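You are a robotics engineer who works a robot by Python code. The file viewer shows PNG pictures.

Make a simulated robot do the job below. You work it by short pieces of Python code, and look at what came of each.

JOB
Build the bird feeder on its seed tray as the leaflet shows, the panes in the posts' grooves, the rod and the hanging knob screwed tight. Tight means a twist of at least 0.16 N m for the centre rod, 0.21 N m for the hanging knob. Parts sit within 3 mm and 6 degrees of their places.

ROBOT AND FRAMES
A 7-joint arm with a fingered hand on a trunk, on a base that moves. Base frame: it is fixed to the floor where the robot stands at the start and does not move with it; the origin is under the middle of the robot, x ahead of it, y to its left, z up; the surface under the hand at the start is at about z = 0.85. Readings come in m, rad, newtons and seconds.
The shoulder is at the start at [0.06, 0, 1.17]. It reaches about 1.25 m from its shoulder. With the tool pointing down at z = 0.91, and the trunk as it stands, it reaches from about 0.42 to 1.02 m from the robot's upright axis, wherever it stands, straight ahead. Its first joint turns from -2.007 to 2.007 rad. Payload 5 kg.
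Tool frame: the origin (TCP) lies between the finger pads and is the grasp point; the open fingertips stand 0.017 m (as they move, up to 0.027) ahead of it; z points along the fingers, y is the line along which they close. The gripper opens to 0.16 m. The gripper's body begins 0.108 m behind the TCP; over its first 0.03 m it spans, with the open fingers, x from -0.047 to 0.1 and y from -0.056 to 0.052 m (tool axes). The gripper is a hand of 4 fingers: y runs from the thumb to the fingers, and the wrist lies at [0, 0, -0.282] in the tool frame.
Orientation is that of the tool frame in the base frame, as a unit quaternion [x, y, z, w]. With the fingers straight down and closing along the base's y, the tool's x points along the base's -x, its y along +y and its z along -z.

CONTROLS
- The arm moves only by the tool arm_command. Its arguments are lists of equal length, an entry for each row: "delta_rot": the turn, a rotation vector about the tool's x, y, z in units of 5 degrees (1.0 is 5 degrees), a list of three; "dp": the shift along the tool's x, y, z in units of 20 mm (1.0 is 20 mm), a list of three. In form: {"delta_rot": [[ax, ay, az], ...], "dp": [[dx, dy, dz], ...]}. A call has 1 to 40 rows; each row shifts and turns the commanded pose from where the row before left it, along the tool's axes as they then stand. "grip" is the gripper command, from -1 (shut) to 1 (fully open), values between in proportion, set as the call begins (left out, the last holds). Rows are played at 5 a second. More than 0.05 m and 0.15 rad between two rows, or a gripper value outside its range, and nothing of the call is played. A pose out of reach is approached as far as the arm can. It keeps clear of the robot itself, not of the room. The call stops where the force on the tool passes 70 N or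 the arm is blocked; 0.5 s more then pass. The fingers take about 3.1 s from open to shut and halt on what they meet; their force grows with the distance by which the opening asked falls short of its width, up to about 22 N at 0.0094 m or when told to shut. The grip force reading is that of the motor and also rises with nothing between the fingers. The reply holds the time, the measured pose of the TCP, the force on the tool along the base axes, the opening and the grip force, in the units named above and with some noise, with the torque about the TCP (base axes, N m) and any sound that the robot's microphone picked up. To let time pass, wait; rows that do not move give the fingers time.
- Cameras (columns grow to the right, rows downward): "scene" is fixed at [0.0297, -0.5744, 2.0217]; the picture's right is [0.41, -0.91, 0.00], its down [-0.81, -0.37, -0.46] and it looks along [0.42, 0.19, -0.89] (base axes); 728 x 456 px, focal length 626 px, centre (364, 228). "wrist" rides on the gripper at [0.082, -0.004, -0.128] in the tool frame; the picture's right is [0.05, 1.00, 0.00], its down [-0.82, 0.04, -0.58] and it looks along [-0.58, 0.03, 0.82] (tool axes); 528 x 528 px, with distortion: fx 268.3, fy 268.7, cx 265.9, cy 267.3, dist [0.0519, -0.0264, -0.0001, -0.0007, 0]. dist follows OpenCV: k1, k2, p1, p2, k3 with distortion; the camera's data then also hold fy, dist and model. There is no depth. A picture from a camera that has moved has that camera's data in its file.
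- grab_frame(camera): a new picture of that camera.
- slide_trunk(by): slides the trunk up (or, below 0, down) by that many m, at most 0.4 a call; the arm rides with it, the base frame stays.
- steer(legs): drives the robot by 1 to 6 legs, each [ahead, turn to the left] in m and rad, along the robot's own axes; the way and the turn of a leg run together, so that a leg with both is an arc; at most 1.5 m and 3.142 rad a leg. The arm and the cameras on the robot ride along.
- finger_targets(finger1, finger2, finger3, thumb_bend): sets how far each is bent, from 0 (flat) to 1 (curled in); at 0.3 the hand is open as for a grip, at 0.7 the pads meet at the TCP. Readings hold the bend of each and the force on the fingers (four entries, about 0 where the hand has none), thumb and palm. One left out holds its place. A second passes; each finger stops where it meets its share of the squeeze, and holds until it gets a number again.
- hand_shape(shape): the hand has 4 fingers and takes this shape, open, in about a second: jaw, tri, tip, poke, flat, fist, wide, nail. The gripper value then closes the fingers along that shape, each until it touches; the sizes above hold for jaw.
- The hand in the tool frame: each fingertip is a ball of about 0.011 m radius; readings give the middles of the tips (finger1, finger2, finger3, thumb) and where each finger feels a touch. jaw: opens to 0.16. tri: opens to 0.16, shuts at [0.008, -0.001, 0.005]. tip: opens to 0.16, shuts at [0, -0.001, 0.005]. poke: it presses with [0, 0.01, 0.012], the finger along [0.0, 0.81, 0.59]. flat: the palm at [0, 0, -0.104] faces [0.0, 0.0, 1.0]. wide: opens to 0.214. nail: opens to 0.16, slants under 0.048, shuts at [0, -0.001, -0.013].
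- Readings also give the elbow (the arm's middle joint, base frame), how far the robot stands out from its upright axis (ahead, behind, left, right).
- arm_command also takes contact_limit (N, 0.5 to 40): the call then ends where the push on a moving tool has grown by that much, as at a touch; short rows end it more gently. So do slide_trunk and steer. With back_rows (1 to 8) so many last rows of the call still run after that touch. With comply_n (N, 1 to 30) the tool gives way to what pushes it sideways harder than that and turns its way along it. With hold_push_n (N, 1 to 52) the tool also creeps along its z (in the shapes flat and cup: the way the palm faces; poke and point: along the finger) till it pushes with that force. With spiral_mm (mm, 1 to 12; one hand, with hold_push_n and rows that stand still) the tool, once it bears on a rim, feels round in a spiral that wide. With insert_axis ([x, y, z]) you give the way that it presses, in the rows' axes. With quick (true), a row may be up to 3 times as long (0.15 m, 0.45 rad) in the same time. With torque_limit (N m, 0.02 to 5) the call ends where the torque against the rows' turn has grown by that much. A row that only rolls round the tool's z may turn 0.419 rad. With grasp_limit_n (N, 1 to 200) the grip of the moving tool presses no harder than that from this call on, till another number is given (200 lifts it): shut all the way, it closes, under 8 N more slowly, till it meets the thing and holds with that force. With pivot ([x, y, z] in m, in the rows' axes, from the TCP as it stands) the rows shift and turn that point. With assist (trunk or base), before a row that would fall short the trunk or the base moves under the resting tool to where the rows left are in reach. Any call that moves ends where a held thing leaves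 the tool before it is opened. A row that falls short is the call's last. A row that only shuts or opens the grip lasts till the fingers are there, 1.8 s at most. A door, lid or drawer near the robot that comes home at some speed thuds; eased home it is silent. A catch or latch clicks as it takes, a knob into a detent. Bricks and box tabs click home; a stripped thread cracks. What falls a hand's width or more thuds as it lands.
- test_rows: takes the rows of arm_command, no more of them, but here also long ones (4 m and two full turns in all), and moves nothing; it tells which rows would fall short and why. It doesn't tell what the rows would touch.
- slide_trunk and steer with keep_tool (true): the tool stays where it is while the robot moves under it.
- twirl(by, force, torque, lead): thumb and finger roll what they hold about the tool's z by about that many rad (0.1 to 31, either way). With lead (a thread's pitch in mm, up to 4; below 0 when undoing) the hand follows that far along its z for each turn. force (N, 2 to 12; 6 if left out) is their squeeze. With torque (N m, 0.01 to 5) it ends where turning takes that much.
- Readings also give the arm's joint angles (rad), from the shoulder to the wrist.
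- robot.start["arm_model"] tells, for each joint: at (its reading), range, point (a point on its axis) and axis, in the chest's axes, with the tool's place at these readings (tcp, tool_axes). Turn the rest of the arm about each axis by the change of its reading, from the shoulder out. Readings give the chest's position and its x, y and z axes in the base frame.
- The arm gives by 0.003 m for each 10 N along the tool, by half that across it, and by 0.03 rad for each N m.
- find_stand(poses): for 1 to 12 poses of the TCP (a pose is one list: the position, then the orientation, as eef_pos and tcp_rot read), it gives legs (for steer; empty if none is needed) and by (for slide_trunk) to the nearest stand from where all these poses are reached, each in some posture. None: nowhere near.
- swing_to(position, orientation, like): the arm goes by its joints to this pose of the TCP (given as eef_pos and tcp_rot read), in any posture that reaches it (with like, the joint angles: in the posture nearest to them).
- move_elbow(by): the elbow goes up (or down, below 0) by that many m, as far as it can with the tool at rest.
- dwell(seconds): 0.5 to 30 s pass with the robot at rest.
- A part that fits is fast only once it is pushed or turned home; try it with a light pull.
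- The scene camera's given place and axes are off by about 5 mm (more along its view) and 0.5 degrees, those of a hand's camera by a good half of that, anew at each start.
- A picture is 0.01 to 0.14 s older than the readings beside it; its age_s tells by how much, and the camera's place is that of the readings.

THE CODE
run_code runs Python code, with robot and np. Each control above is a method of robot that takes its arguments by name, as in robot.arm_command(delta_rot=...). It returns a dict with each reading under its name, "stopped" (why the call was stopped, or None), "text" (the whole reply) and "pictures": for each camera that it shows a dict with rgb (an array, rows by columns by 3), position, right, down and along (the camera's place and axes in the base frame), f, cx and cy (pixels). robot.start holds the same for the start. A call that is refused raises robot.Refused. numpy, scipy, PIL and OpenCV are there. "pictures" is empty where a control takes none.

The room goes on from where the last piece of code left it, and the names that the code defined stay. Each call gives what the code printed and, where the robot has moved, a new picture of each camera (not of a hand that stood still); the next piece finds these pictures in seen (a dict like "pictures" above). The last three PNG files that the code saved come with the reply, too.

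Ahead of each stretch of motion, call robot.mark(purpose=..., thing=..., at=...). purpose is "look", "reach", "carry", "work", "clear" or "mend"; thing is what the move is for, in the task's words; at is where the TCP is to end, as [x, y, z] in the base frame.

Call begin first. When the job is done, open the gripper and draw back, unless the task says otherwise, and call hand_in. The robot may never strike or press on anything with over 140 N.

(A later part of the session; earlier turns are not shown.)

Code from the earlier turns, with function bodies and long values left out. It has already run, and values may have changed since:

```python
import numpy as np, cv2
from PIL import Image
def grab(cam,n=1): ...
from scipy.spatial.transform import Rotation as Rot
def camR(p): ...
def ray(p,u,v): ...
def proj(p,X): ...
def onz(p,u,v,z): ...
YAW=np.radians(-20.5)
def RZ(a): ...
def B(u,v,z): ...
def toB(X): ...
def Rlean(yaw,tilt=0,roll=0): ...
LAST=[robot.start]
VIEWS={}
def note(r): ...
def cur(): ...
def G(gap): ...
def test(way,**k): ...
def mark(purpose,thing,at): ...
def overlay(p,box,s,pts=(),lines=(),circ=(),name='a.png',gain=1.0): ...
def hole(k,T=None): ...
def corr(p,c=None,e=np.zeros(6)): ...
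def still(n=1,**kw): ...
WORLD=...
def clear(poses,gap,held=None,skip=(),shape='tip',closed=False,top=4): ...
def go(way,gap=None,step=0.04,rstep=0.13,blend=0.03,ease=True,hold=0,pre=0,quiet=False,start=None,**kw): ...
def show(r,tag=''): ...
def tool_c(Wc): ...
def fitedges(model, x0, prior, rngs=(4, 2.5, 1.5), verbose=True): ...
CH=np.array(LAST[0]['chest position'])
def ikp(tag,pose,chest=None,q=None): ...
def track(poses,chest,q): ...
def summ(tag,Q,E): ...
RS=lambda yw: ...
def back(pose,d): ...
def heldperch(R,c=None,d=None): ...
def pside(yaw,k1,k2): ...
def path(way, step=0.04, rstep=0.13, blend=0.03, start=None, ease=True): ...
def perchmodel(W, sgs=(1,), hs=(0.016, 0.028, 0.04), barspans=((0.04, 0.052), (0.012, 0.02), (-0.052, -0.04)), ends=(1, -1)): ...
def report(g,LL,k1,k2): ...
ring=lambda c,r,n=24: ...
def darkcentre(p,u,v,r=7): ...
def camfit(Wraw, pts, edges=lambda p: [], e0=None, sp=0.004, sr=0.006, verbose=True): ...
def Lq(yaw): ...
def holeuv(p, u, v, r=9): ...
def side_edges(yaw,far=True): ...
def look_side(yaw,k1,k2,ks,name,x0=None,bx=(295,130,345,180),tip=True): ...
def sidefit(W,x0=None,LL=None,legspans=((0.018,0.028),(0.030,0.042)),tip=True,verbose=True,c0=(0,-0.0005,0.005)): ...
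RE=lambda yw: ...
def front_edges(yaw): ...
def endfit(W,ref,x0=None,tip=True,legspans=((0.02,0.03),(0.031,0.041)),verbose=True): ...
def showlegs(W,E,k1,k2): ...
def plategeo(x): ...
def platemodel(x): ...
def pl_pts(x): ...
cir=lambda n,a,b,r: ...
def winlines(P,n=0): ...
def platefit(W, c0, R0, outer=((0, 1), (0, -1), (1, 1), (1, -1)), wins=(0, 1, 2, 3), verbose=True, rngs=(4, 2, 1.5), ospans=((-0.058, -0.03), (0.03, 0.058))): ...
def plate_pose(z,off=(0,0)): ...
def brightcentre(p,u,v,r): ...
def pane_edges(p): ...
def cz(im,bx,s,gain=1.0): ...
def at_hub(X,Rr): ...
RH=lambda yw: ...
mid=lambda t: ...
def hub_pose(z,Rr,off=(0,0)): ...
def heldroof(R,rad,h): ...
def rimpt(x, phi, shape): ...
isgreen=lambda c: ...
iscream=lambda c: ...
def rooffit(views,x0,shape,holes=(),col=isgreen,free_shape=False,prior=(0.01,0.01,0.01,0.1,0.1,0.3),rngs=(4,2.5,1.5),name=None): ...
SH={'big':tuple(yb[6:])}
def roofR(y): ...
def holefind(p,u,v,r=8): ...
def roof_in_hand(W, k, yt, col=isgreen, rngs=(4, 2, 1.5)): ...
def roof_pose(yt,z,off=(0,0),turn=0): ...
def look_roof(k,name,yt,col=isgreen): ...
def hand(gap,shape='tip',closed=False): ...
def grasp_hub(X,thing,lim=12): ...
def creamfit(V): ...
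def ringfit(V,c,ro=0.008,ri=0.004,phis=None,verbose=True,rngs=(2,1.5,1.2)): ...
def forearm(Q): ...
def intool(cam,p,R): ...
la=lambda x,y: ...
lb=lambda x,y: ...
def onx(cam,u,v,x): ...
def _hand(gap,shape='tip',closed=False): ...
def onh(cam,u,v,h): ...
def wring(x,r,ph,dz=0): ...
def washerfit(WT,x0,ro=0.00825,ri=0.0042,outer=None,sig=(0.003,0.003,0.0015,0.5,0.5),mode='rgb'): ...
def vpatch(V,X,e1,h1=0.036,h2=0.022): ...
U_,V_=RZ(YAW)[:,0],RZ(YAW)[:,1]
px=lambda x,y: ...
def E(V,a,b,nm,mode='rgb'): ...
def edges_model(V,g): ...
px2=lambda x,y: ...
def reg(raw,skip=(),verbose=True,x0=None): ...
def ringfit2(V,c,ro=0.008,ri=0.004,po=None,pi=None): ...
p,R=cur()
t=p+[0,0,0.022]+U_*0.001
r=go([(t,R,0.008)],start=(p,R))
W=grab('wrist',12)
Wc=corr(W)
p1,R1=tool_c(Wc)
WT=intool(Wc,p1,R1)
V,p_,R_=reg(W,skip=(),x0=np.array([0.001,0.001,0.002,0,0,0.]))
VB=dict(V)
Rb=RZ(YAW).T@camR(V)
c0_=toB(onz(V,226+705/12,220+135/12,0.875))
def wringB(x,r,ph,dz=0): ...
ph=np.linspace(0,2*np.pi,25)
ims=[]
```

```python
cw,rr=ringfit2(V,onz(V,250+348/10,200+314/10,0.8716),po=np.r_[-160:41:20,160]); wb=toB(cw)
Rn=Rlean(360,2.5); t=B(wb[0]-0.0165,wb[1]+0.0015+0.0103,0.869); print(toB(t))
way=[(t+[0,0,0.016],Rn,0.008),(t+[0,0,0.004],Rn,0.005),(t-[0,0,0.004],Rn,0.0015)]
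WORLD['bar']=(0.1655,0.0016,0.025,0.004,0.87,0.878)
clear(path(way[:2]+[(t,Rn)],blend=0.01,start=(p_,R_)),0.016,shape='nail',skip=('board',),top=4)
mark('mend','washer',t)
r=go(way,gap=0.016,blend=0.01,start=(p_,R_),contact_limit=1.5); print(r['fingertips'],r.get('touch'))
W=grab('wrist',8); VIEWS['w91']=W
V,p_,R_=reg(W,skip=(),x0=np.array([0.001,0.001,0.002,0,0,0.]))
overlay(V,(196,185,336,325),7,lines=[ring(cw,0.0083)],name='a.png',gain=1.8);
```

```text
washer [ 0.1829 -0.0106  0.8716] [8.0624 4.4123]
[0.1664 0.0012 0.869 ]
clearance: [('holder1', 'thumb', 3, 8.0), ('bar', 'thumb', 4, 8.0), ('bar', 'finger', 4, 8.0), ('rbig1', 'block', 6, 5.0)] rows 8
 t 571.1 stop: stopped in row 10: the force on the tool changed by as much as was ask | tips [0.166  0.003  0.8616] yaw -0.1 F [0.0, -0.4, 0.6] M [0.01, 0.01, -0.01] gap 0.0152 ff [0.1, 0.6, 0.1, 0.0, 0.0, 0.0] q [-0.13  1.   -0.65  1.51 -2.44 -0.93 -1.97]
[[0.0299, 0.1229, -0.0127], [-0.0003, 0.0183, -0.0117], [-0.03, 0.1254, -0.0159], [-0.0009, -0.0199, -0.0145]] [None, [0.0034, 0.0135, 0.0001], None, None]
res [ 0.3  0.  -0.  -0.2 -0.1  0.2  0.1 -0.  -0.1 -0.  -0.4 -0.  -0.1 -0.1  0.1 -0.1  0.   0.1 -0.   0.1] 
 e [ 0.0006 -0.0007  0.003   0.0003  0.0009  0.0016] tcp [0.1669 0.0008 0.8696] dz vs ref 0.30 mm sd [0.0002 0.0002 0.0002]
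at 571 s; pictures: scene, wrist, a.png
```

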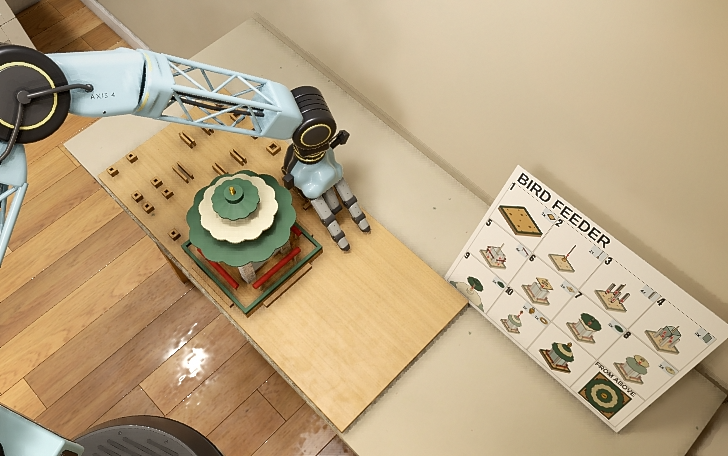

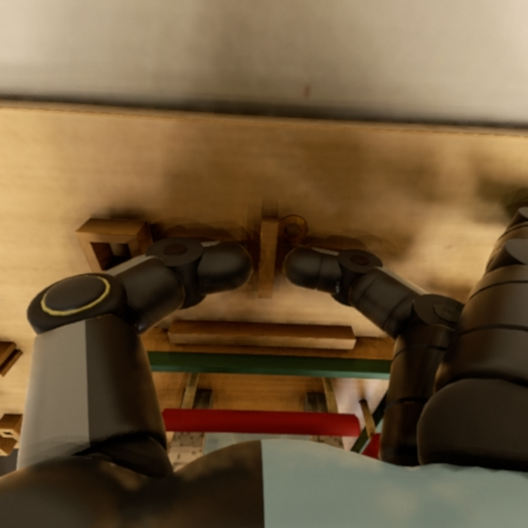

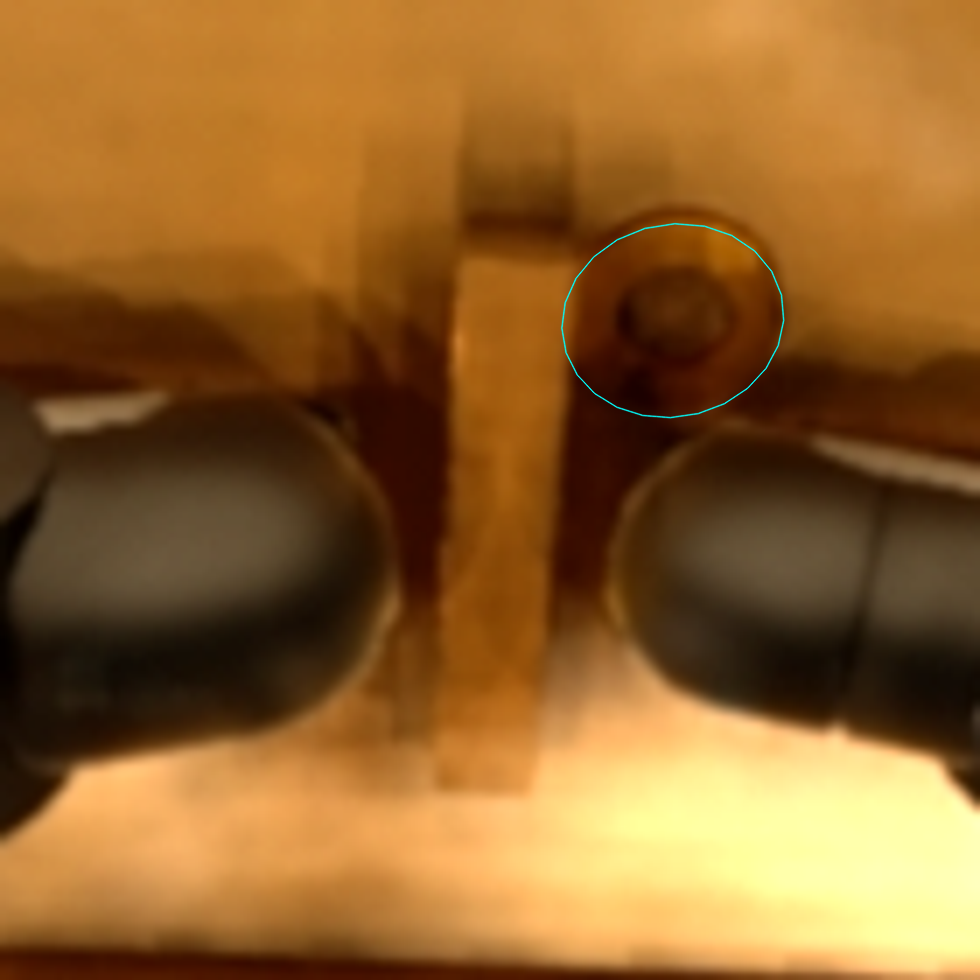

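```python
a=p_+V_*0.0017+U_*0.002; b=p_+V_*0.0013+U_*0.037
mark('mend','washer',b)
r=go([(a,R_,0.002),(b,R_,0.004)],blend=0.01,start=(p_,R_),hold_push_n=1.5); print(r['fingertips'],r.get('touch'))
W=grab('wrist',8); VIEWS['w92']=W
V,p_,R_=reg(W,skip=(3,4,5,6,8,9),x0=np.array([0.001,0.001,0.003,0,0,0.]))
overlay(V,(196,185,336,325),7,lines=[],name='a.png',gain=1.6);
```

```text
t 574.1 stop:  | tips [0.2033 0.002  0.8616] yaw -0.0 F [-1.2, 0.7, 2.4] M [-0.05, -0.01, 0.03] gap 0.0164 ff [0.0, 1.8, 0.1, 0.0, 0.0, 0.0] q [-0.1   1.05 -0.66  1.38 -2.45 -0.99 -1.93]
[[0.0299, 0.1229, -0.0127], [-0.0005, 0.0189, -0.0107], [-0.03, 0.1254, -0.0159], [0.0, -0.021, -0.0129]] [None, [0.0046, 0.0128, -0.0008], None, None]
res [ 0.3  0.1 -0.5 -0.5 -0.1 -0.1 -0.1 -0.1 -0.   0.2  0.3  0.2 -0.   0.3] 
 e [ 0.0016  0.0017  0.0033 -0.0001 -0.0005 -0.001 ] tcp [0.2045 0.0027 0.8698] dz vs ref 0.49 mm sd [0.0002 0.0004 0.0005]
at 574 s; pictures: scene, wrist, a.png
```

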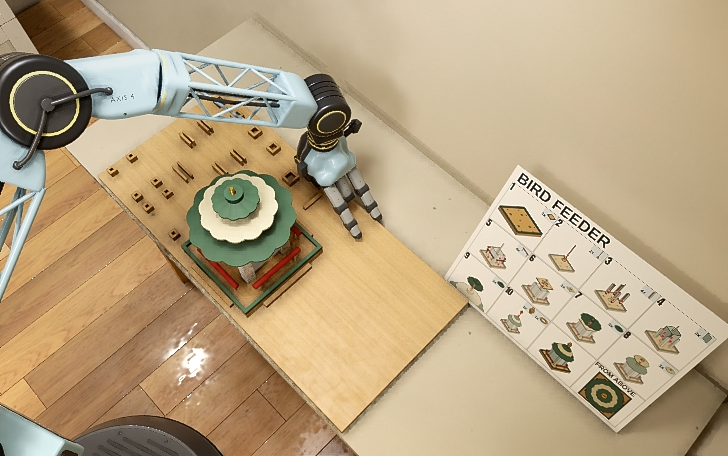

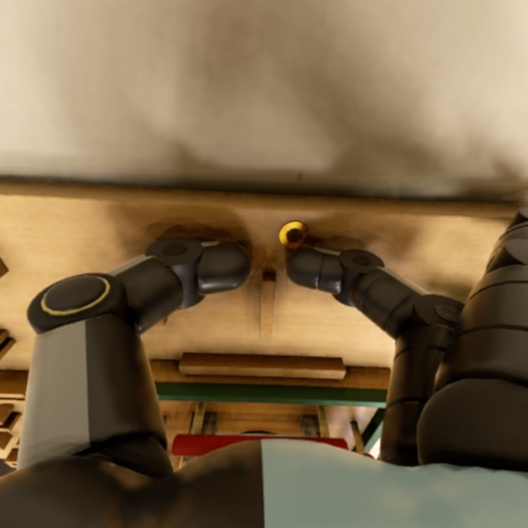

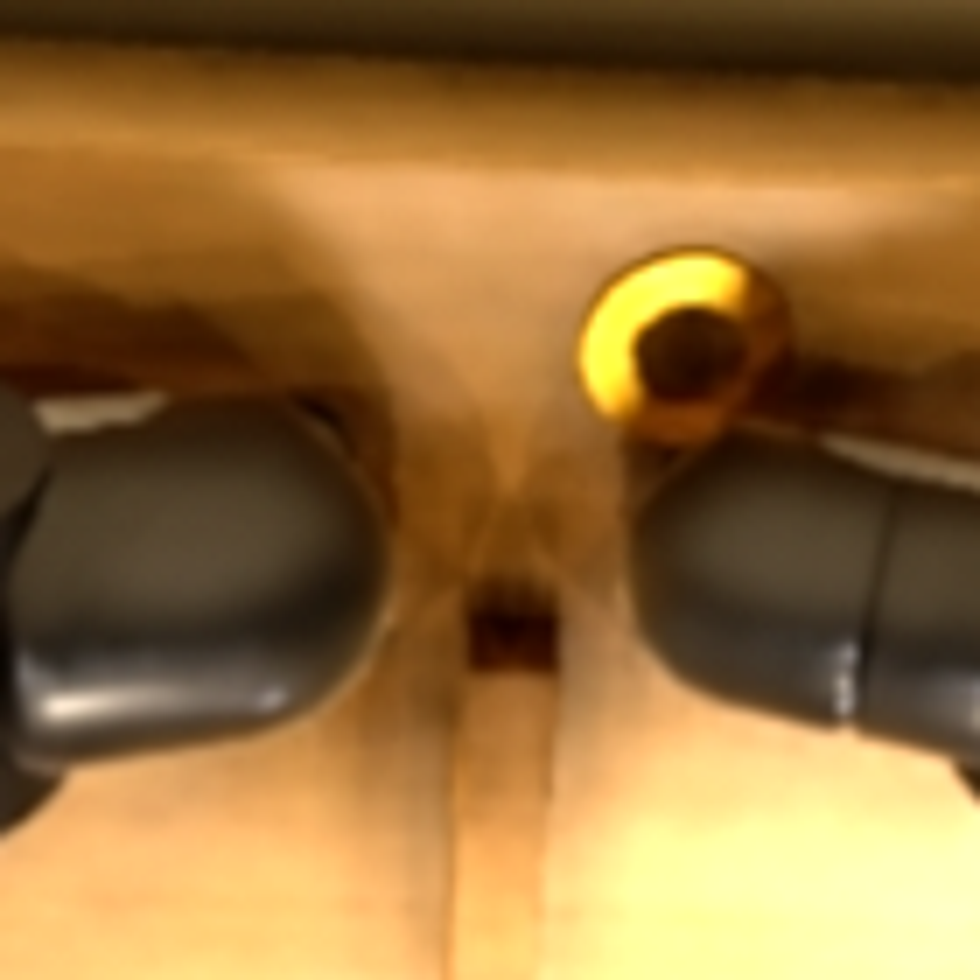

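```python
cw,rr=ringfit2(V,onz(V,196+687/7,185+351/7,0.8716),po=np.r_[-40:121:20,-70,-100]); wb=toB(cw)
print('board edge',toB(onz(V,196+690/7,185+180/7,0.87)))
Rn=Rlean(392,0,-1); t=np.r_[cw[:2],0.8695]-Rn@np.array([0,-0.0014,0]); print(toB(t))
way=[(p_+[0,0,0.006]-U_*0.001,R_,0.004),((p_+t)/2+[0,0,0.009],Rlean(378,1,-0.5),0.01),(t+[0,0,0.007],Rn,0.01),(t+[0,0,0.003],Rn,0.003),(t-[0,0,0.004],Rn,0.0015)]
clear(path(way[:4]+[(t,Rn)],blend=0.01,start=(p_,R_)),0.020,shape='nail',skip=('board',),top=4)
print([toB(t+Rn@np.array([x,0.113,0])).round(3) for x in(-0.03,0.03)])
print(test(way,blend=0.01,start=(p_,R_))['text'][:100])
mark('mend','washer',t)
r=go(way,gap=0.020,blend=0.01,start=(p_,R_),contact_limit=2.5); print(r['fingertips'],r.get('touch'))
W=grab('wrist',8); VIEWS['w93']=W; Wc=corr(W); p1,R1=tool_c(Wc); WT=intool(Wc,p1,R1)
overlay(WT,(196,185,336,325),7,lines=[ring([0,-0.0014,-0.0022],0.0083)],name='a.png',gain=1.6);
```

```text
washer [ 0.2178 -0.0103  0.8716] [8.088  4.3803]
board edge [ 0.2314 -0.0089  0.87  ]
[ 0.2186 -0.0115  0.8695]
clearance: [('bar', 'thumb', 3, 10.0), ('bar', 'finger', 10, 0.0), ('holder1', 'thumb', 11, 0.0), ('rbig1', 'block', 44, 2.0)] rows 10
[array([ 0.253, -0.123,  0.871]), array([ 0.304, -0.091,  0.871])]
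every row is in reach
fingertips at the last pose, as now bent (base frame): [[0.687, -0.348, 0.877]
 t 577.1 stop: stopped in row 12: the force on the tool changed by as much as was ask | tips [ 0.2158 -0.0131  0.8619] yaw 32.2 F [-0.2, 0.4, 2.3] M [0.06, 0.01, 0.03] gap 0.0206 ff [0.1, 0.0, 0.0, 0.0, 1.9, 0.1] q [-0.03  1.02 -0.55  1.37 -2.56 -0.91 -2.44]
[[0.0299, 0.1229, -0.0127], [-0.0001, 0.0217, -0.0125], [-0.03, 0.1254, -0.0159], [0.0002, -0.0232, -0.0139]] [None, None, None, [-0.0005, -0.0231, -0.0011]]
at 577 s; pictures: scene, wrist, a.png
```

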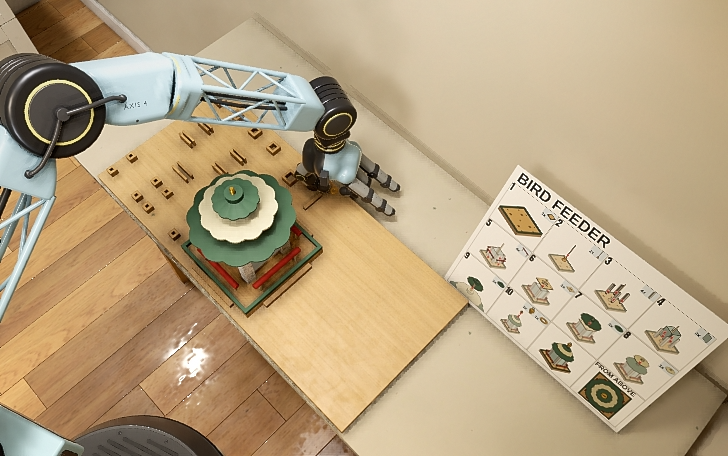

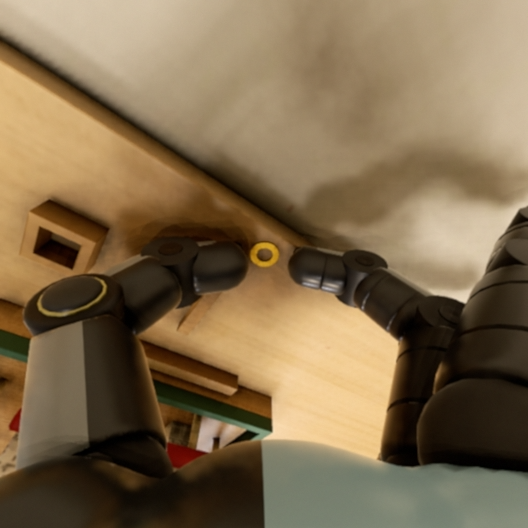

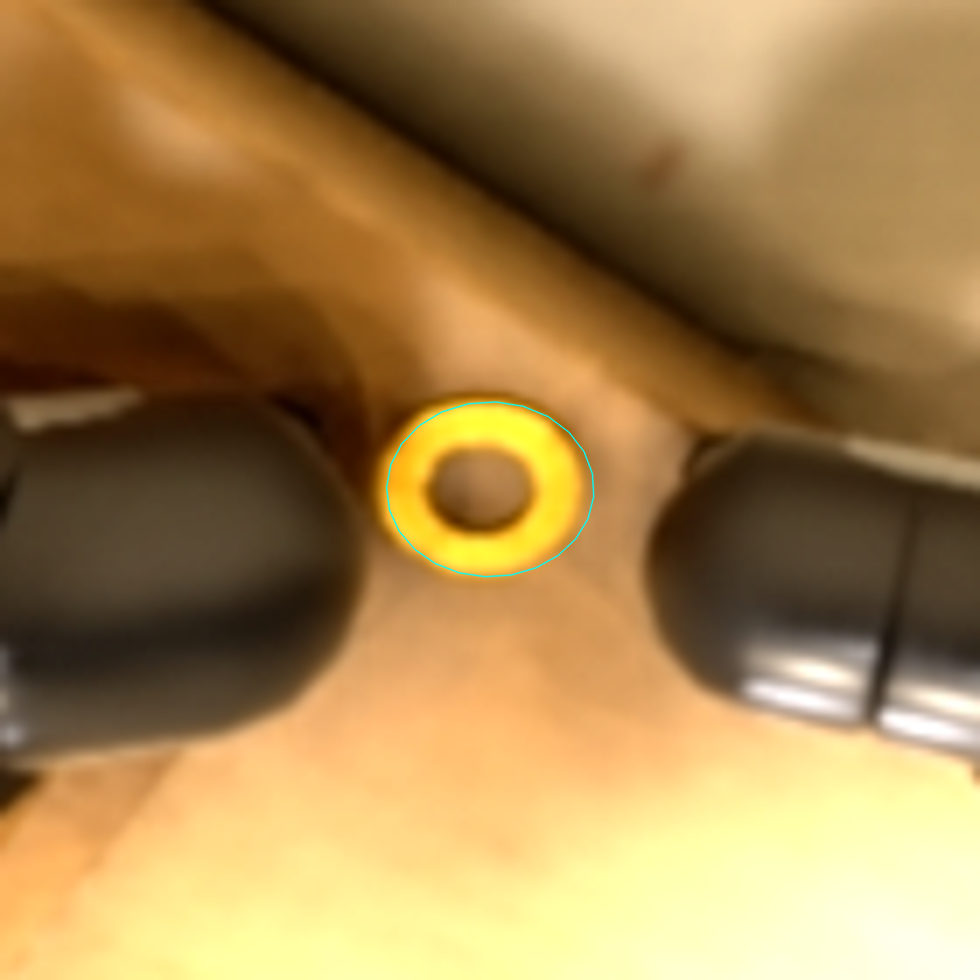

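```python
mark('reach','washer',cur()[0])
r=note(robot.arm_command(delta_rot=[[0.1,0,0],[0,0,0],[0,0,0]],dp=[[0,0,0]]*3,hold_push_n=3)); show(r); print(r['fingertips'],r.get('touch'))
p,R=cur(); print('roll (finger side down +)',np.degrees(-R[2,1]),'tilt',np.degrees(-R[2,0]))
```

```text
t 578.1 stop:  | tips [ 0.2158 -0.013   0.8619] yaw 32.2 F [-0.3, 0.5, 3.0] M [0.04, 0.02, 0.01] gap 0.0206 ff [0.1, 0.1, 0.0, 0.1, 2.8, 0.1] q [-0.03  1.02 -0.55  1.37 -2.56 -0.91 -2.44]
    {'mean force': [-0.15, 0.32, 2.99]}
[[0.0299, 0.1229, -0.0127], [-0.0001, 0.0217, -0.0125], [-0.03, 0.1254, -0.0159], [0.0002, -0.0232, -0.0139]] [None, None, None, [0.0006, -0.0232, -0.002]]
roll (finger side down +) -0.6954200105174745 tilt 0.35212922179719963
at 578 s; pictures: scene, wrist
```

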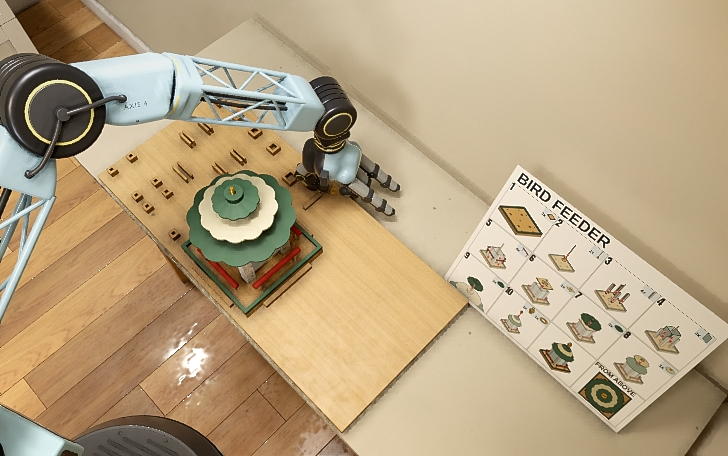

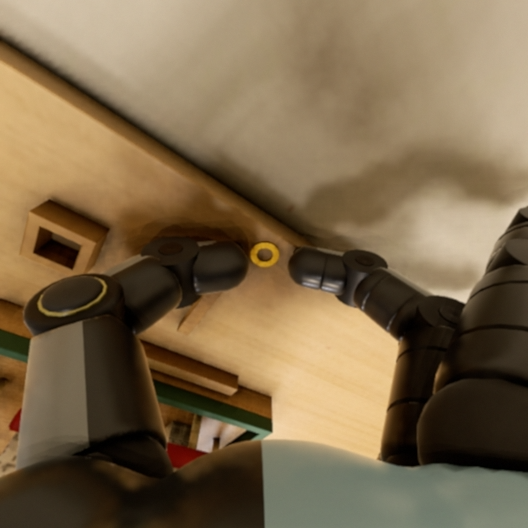

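```python
r=note(robot.arm_command(delta_rot=[[0.12,0,0],[0.1,0,0],[0,0,0],[0,0,0]],dp=[[0,0,0.012],[0,0,0.010],[0,0,0],[0,0,0]],hold_push_n=3)); show(r); print(r['fingertips'],r.get('touch'))
p,R=cur(); print('roll (finger side down +)',np.degrees(-R[2,1]),'tilt',np.degrees(-R[2,0]))
W=grab('wrist',8); VIEWS['w94']=W; Wc=corr(W); p1,R1=tool_c(Wc); WT=intool(Wc,p1,R1)
overlay(WT,(226,220,306,300),12,lines=[ring([0,-0.0014,-0.0022],0.0083)],name='a.png',gain=1.4);
```

```text
t 579.1 stop:  | tips [ 0.2162 -0.0101  0.8613] yaw 32.3 F [-1.0, -0.2, 3.3] M [0.0, -0.01, -0.04] gap 0.0205 ff [0.0, 0.9, 0.0, 0.0, 2.2, 0.0] q [-0.02  1.02 -0.54  1.36 -2.55 -0.92 -2.46]
    {'mean force': [-0.64, -0.34, 3.09]}
[[0.0299, 0.1229, -0.0127], [0.0004, 0.0196, -0.0123], [-0.03, 0.1254, -0.0159], [0.0002, -0.0232, -0.0139]] [None, [-0.0001, 0.0207, -0.0023], None, [0.0001, -0.0222, -0.0007]]
roll (finger side down +) 0.5304088713885788 tilt 0.042006779306254655
at 579 s; pictures: scene, wrist, a.png
```

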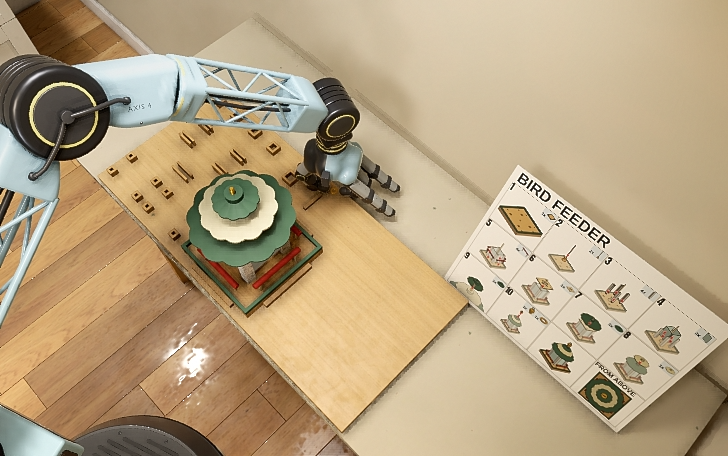

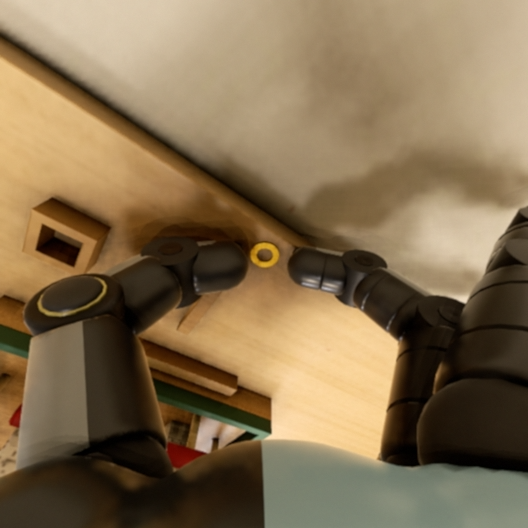

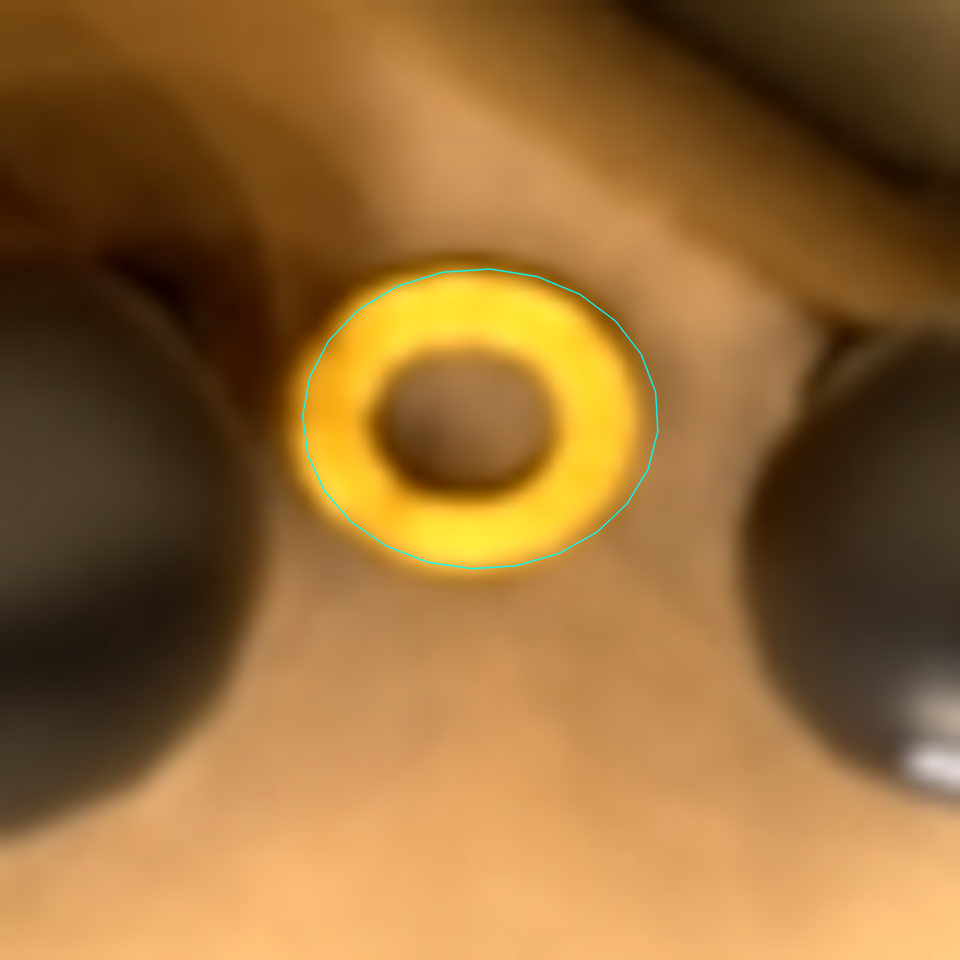

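```python
r=still(5,grip=-1,grasp_limit_n=5,hold_push_n=3); show(r); print(r['fingertips'],r.get('touch'),r['gripper_force'])
W=grab('wrist',10); VIEWS['w95']=W; Wc=corr(W); p1,R1=tool_c(Wc); WT=intool(Wc,p1,R1)
overlay(WT,(226,220,306,300),12,lines=[ring([0,-0.0014,-0.0022],0.0083)],name='a.png',gain=1.4);
```

```text
t 580.7 stop:  | tips [ 0.2164 -0.0095  0.8614] yaw 32.3 F [-0.4, 0.0, 3.2] M [-0.01, 0.01, 0.01] gap 0.0076 ff [0.1, 5.9, 0.0, 0.1, 6.1, 0.0] q [-0.02  1.02 -0.54  1.36 -2.55 -0.92 -2.46]
    {'mean force': [-0.04, 0.49, 3.58]}
[[0.0306, 0.1125, -0.0038], [-0.0003, 0.0132, -0.012], [-0.0299, 0.1114, -0.0044], [0.0, -0.0182, -0.0145]] [None, [-0.0009, 0.0074, -0.0019], None, [0.0018, -0.0103, -0.002]] 4.6
at 581 s; pictures: scene, wrist, a.png
```

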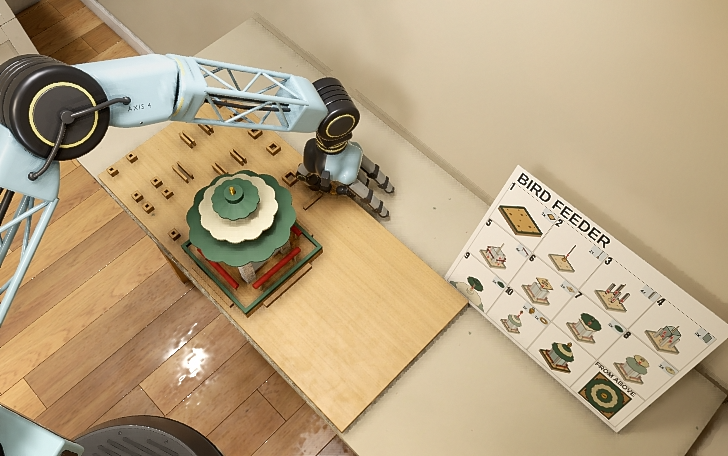

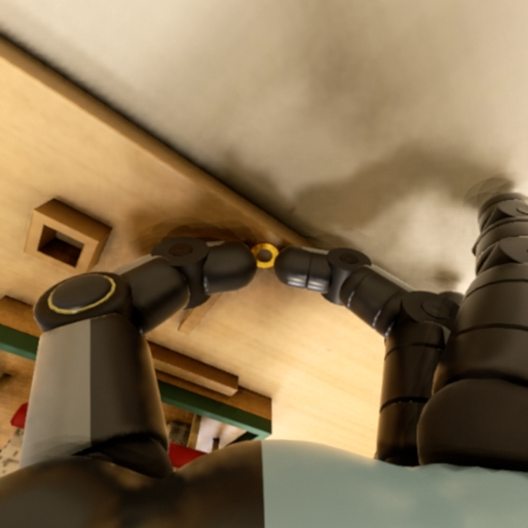

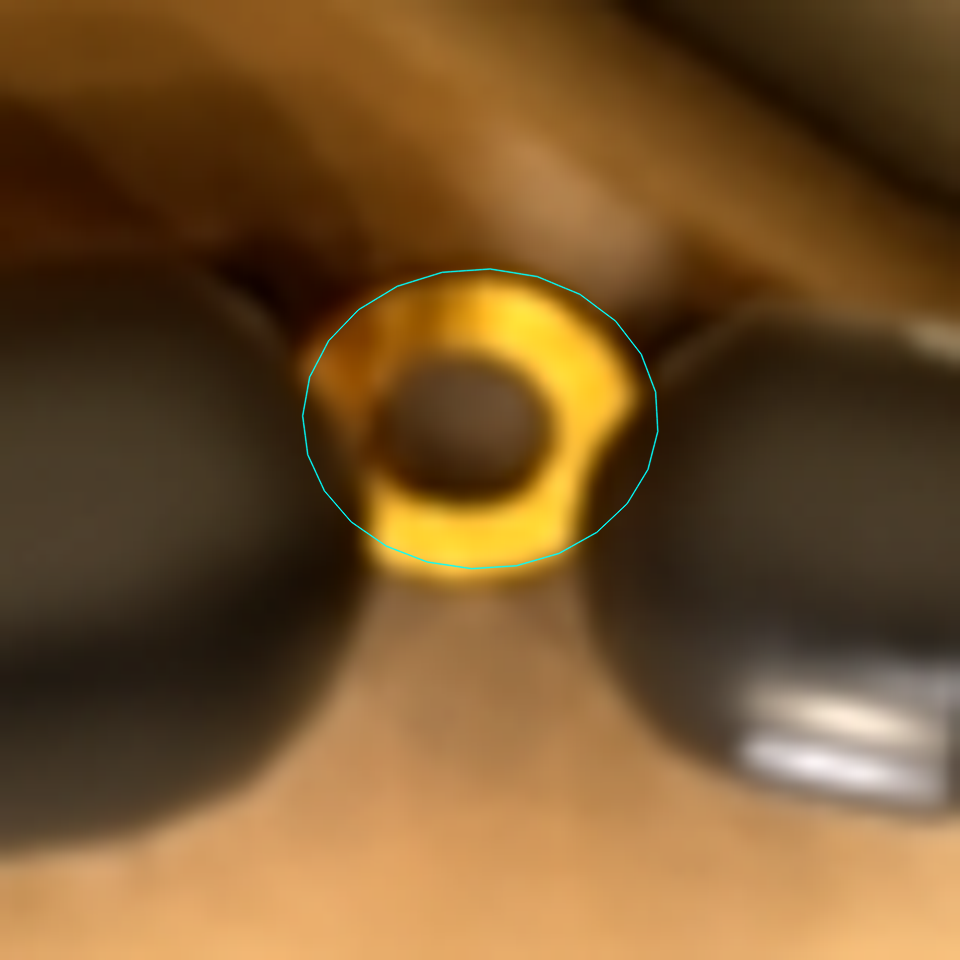

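```python
p,R=cur(); t=p+[0,0,0.007]
mark('carry','washer',t)
r=go([(t,R,0.004)],start=(p,R),hold=5); print(r['fingertips'],r.get('touch'),r['gripper_force'])
W=grab('wrist',12); VIEWS['w96']=W; Wc=corr(W); p1,R1=tool_c(Wc); WT=intool(Wc,p1,R1)
overlay(WT,(226,220,306,300),12,lines=[ring([0,-0.0014,-0.0022],0.0083)],name='a.png',gain=1.4);
```

```text
t 582.7 stop:  | tips [ 0.2166 -0.0131  0.8678] yaw 32.2 F [-0.3, -0.1, 0.2] M [0.0, 0.02, -0.01] gap 0.0065 ff [0.0, 4.5, 0.0, 0.0, 4.5, 0.0] q [-0.02  1.01 -0.55  1.36 -2.55 -0.93 -2.45]
    {'mean force': [0.0, 0.06, -0.2]}
[[0.0292, 0.101, 0.0018], [-0.0004, 0.0132, -0.0111], [-0.0302, 0.1008, 0.0026], [0.0, -0.0182, -0.0145]] [None, [-0.0031, 0.006, -0.0014], None, [0.0022, -0.0089, -0.0019]] 5.5
at 583 s; pictures: scene, wrist, a.png
```

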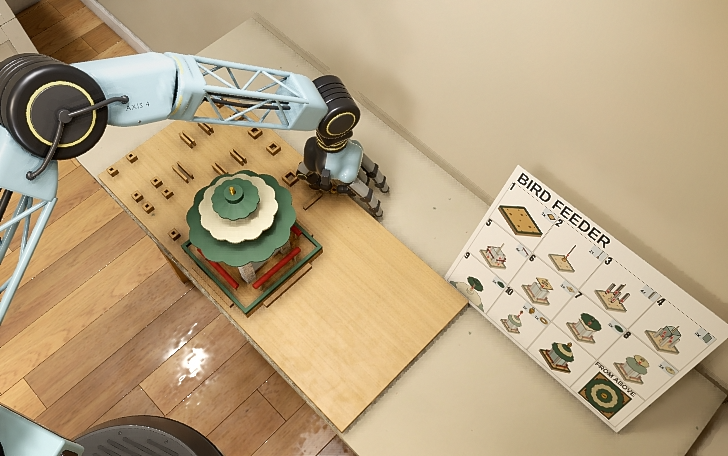

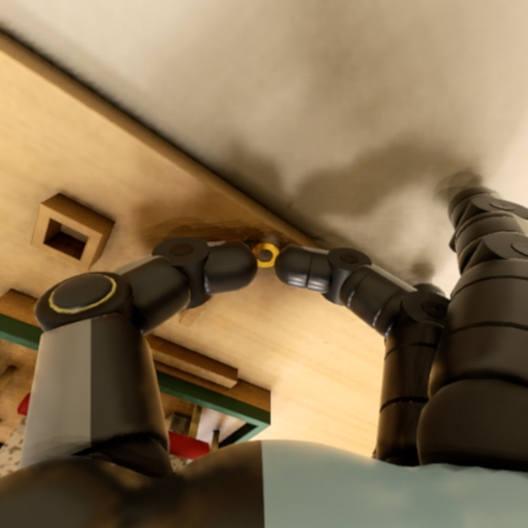

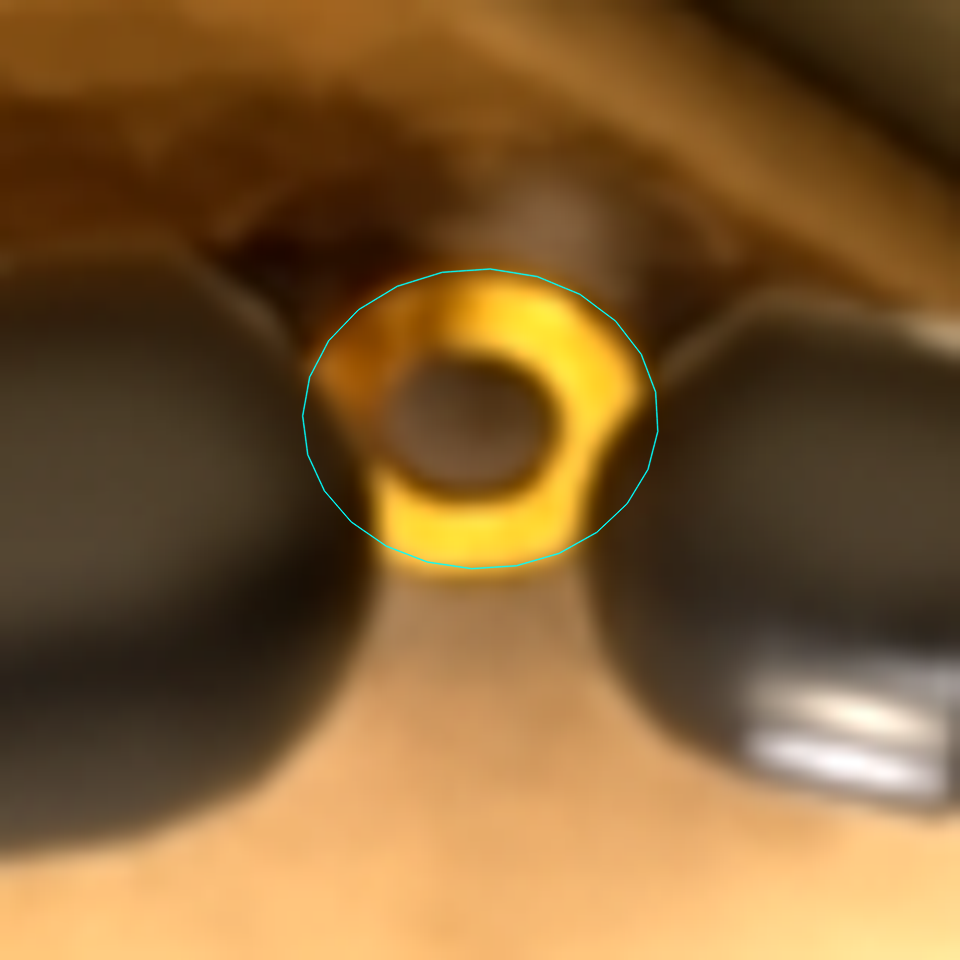

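```python
def inhand(W,x0=None,verbose=True):
    Wc=corr(W); p1,R1=tool_c(Wc); WT=intool(Wc,p1,R1)
    x0=np.array([0.,-0.002,-0.0027,0,0]) if x0 is None else x0
    inner=np.radians([-30,0,30,60,90,120,150,180,210]); outer=np.radians([-20,0,20,40,55,160,180,200])
    def model(x): return [(WT,wring(x,x[5],f-0.2),wring(x,x[5],f+0.2),'rgb',0.3,'i') for f in inner]+[(WT,wring(x,x[6],f-0.12),wring(x,x[6],f+0.12),'rgb',0.3,'o') for f in outer]
    X0=np.r_[x0[:5],0.0043,0.0082]
    x,sd=fitedges(model,X0,lambda x:(x-X0)/[0.003,0.003,0.00002,0.15,0.15,0.0002,0.0001],rngs=(2,1.5,1.2),verbose=False)
    if verbose: print('washer in hand mm',(x[:3]*1000).round(2),'tilt',np.degrees(x[3:5]).round(1),'r',(x[5:]*1000).round(2),'px',proj(WT,x[:3]).round(2))
    return x,WT
for k in ('w94','w95','w96'): inhand(VIEWS[k])
r=note(robot.dwell(seconds=2)); print(r['finger forces'],r['finger_gap'],r.get('touch'),r['stopped'])
W=grab('wrist',12); VIEWS['w97']=W; xw,WT=inhand(W)
```

```text
washer in hand mm [ 0.2  -2.13 -2.7 ] tilt [-1.8  0.9] r [4.53 8.16] px [264.76 255.44]
washer in hand mm [-0.22 -2.23 -2.7 ] tilt [-0.6  0.1] r [4.44 8.18] px [264.55 256.05]
washer in hand mm [-0.04 -1.94 -2.7 ] tilt [0.3 0.9] r [4.44 8.2 ] px [265.09 255.81]
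[0.1, 4.6, 0.1, 0.0, 4.6, 0.1] 0.0065 [None, [-0.0025, 0.0062, -0.0019], None, [0.0015, -0.0091, -0.0009]] None
washer in hand mm [-0.03 -1.97 -2.7 ] tilt [-0.6  0.7] r [4.45 8.21] px [265.02 255.78]
at 585 s; pictures: scene, wrist
```

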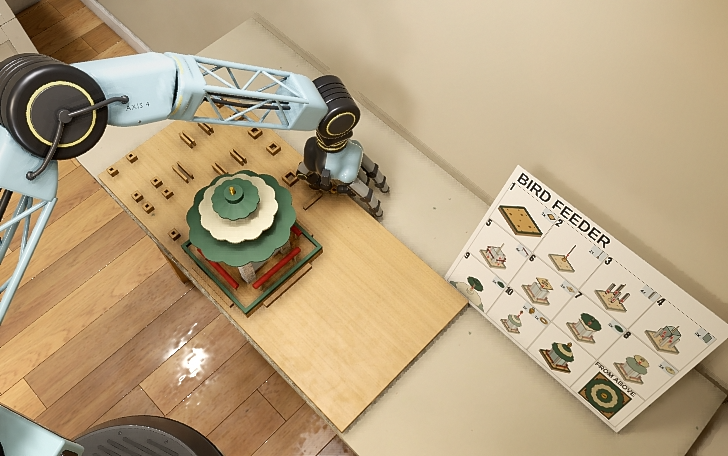

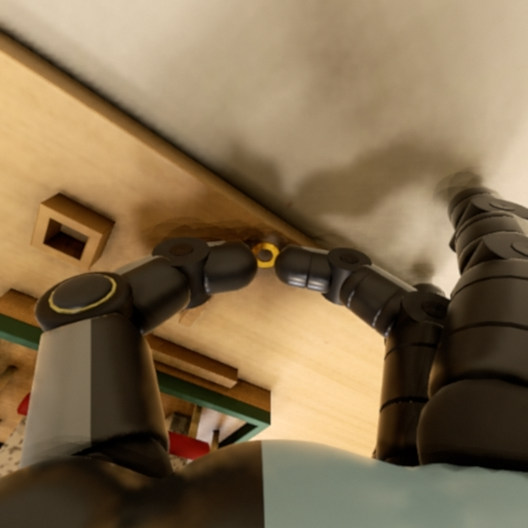

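```python
WH=np.array([0.0016,-0.0019,-0.0052]); 
o,d=ray(WT,*proj(WT,xw[:3])); WH=o+d*(-0.0052-o[2])/d[2]; print(WH)
ax=hole('c'); print(toB(ax))
p,R=cur(); Rn=Rlean(280); t=np.r_[ax[:2]+[0.001,0.0005],1.119+0.0016+0.013]-Rn@WH
way=[(B(0.205,-0.012,0.92),Rlean(388),0.02),(B(0.175,-0.008,1.02),Rlean(365),0.03),(B(0.135,-0.004,1.115),Rlean(340),0.03),(B(0.05,0,1.155),Rlean(305),0.03),(t+[0,0,0.015],Rlean(283),0.02),(t,Rn,0.008)]
ps=path(way,blend=0.03,start=(p,R)); clear(ps[1:],0.007,shape='nail',closed=True,skip=('board',),top=5)
print(test(way,blend=0.03,start=(p,R))['text'][:60])
Q,E_=track(ps,CH,np.array(LAST[0]['joint angles'])); summ('carry',Q,E_); print(forearm(Q))
mark('carry','washer',t)
r=go(way,blend=0.03,start=(p,R),hold=2); print(r['finger forces'],r.get('touch'))
W=grab('wrist',12); VIEWS['w98']=W; xw,WT=inhand(W)
overlay(WT,(206,190,326,310),8,lines=[],name='a.png',gain=1.6); Image.fromarray(cz(W['rgb'],(0,0,528,528),2)).save('b.png')
```

```text
[ 0.0016 -0.002  -0.0052]
[0.0002 0.0002 0.8885]
clearance: [('bar', 'thumb', 9, 0.0), ('rod', 'thumb', 13, 20.0), ('rod', 'finger', 13, 20.0), ('rsmhub', 'finger', 24, 20.0), ('rsmhub', 'thumb', 24, 20.0)] rows 20
every row is in reach
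fingertips at the last pose, as now be
carry err 0.000 margin 0.00 j5 min|j6| 0.91 travel [0.4 0.7 0.4 0.5 0.3 0.3 2.1] end [-0.35  0.35 -0.73  1.91 -2.86 -0.99 -0.33]
0.15250398565025436
 t 589.4 stop:  | tips [0.0025 0.0041 1.1265] yaw -79.9 F [0.3, -0.2, 0.2] M [-0.02, 0.03, -0.01] gap 0.0058 ff [0.0, 4.8, 0.0, 0.1, 4.7, 0.1] q [-0.69  0.61 -1.27  1.89 -2.5  -1.14 -0.65]
    {'mean force': [0.35, 0.11, -0.26]}
[0.0, 4.8, 0.0, 0.1, 4.7, 0.1] [None, [0.001, 0.0061, -0.0009], None, [0.0002, -0.0085, -0.0007]]
washer in hand mm [ 0.97 -1.91 -2.7 ] tilt [-1.4 -3.7] r [4.04 8.25] px [265.23 254.29]
at 589 s; pictures: scene, wrist, a.png, b.png
```

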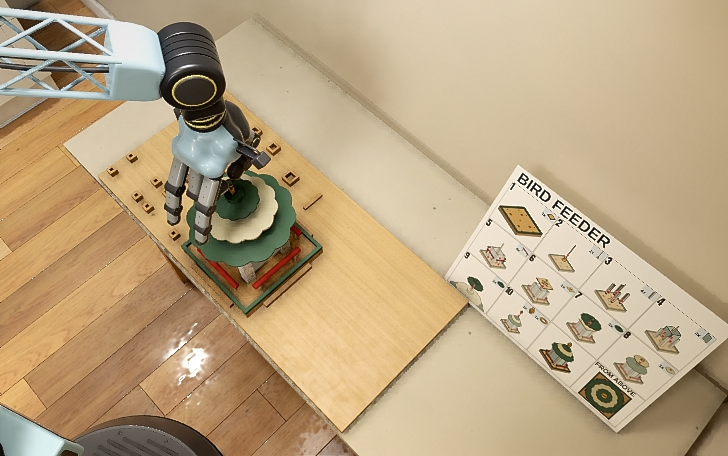

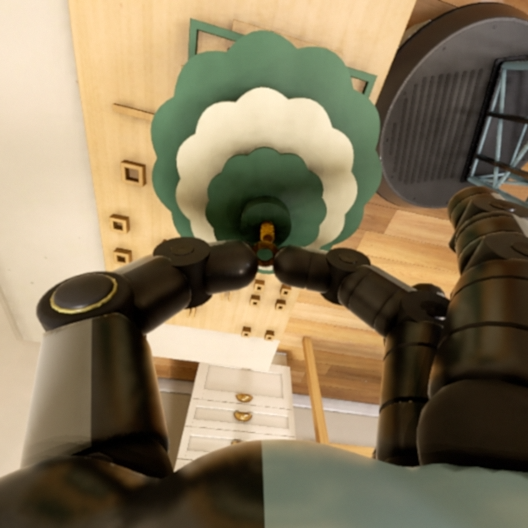

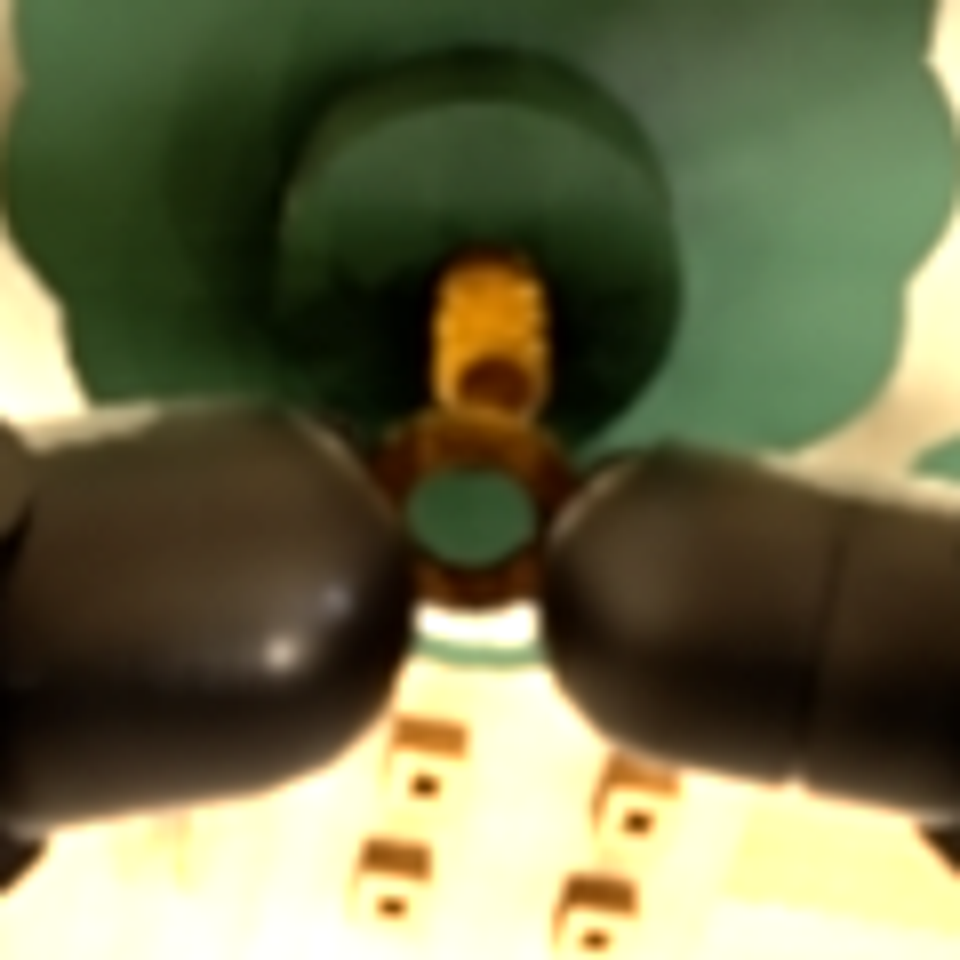

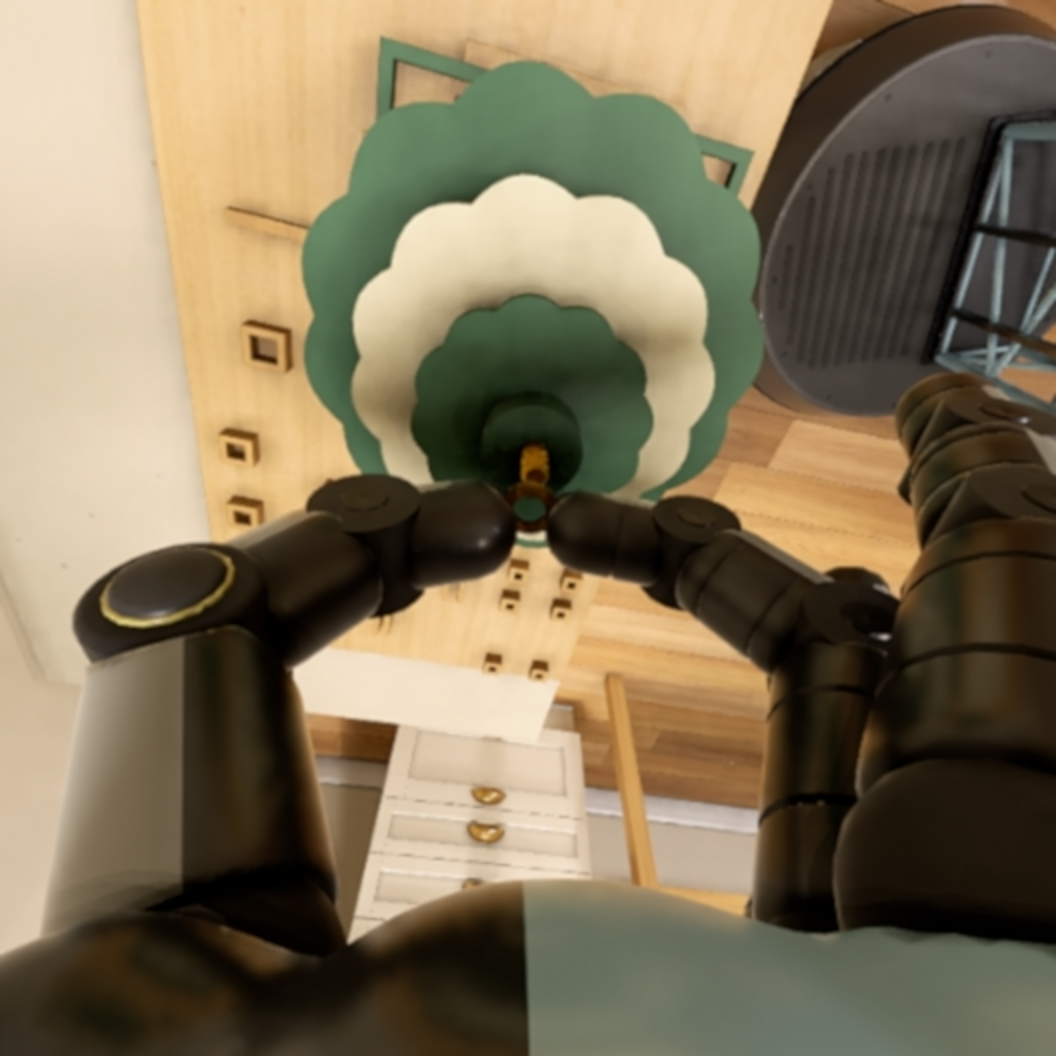

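```python
print(SH)
Wc=corr(W); p1,R1=tool_c(Wc); print(toB(p1),'lean',np.degrees(R1[2,:2]))
y=creamfit(Wc)
for k in ('w79','w79b'): 
    print(k,toB(tool_c(corr(VIEWS[k]))[0])); creamfit(corr(VIEWS[k]))
S=grab('scene',8); VIEWS['s98']=S; Image.fromarray(cz(S['rgb'],(195,150,285,230),10,1.3)).save('a.png')
```

```text
{'big': (0.0942, 0.101, 0.0285), 'cream': (np.float64(0.06609564186917115), np.float64(0.07101771912537047), np.float64(0.024279264412774396)), 'small': (np.float64(0.04032466077096286), np.float64(0.04299875966795449), np.float64(0.021168977702409452))}
[0.0011 0.0039 1.1315] lean [-0.1632  0.2844]
cream [0.0026 0.0008 1.0795] [0.01 0.01 0.54] 19
w79 [ 0.0026 -0.0008  1.0899]
cream [ 0.0009 -0.0013  1.0791] [-0.   -0.    0.51] 16
w79b [ 0.0025 -0.0007  1.0898]
cream [ 0.0009 -0.0012  1.0791] [-0.   -0.    0.47] 16
at 589 s; pictures: a.png
```

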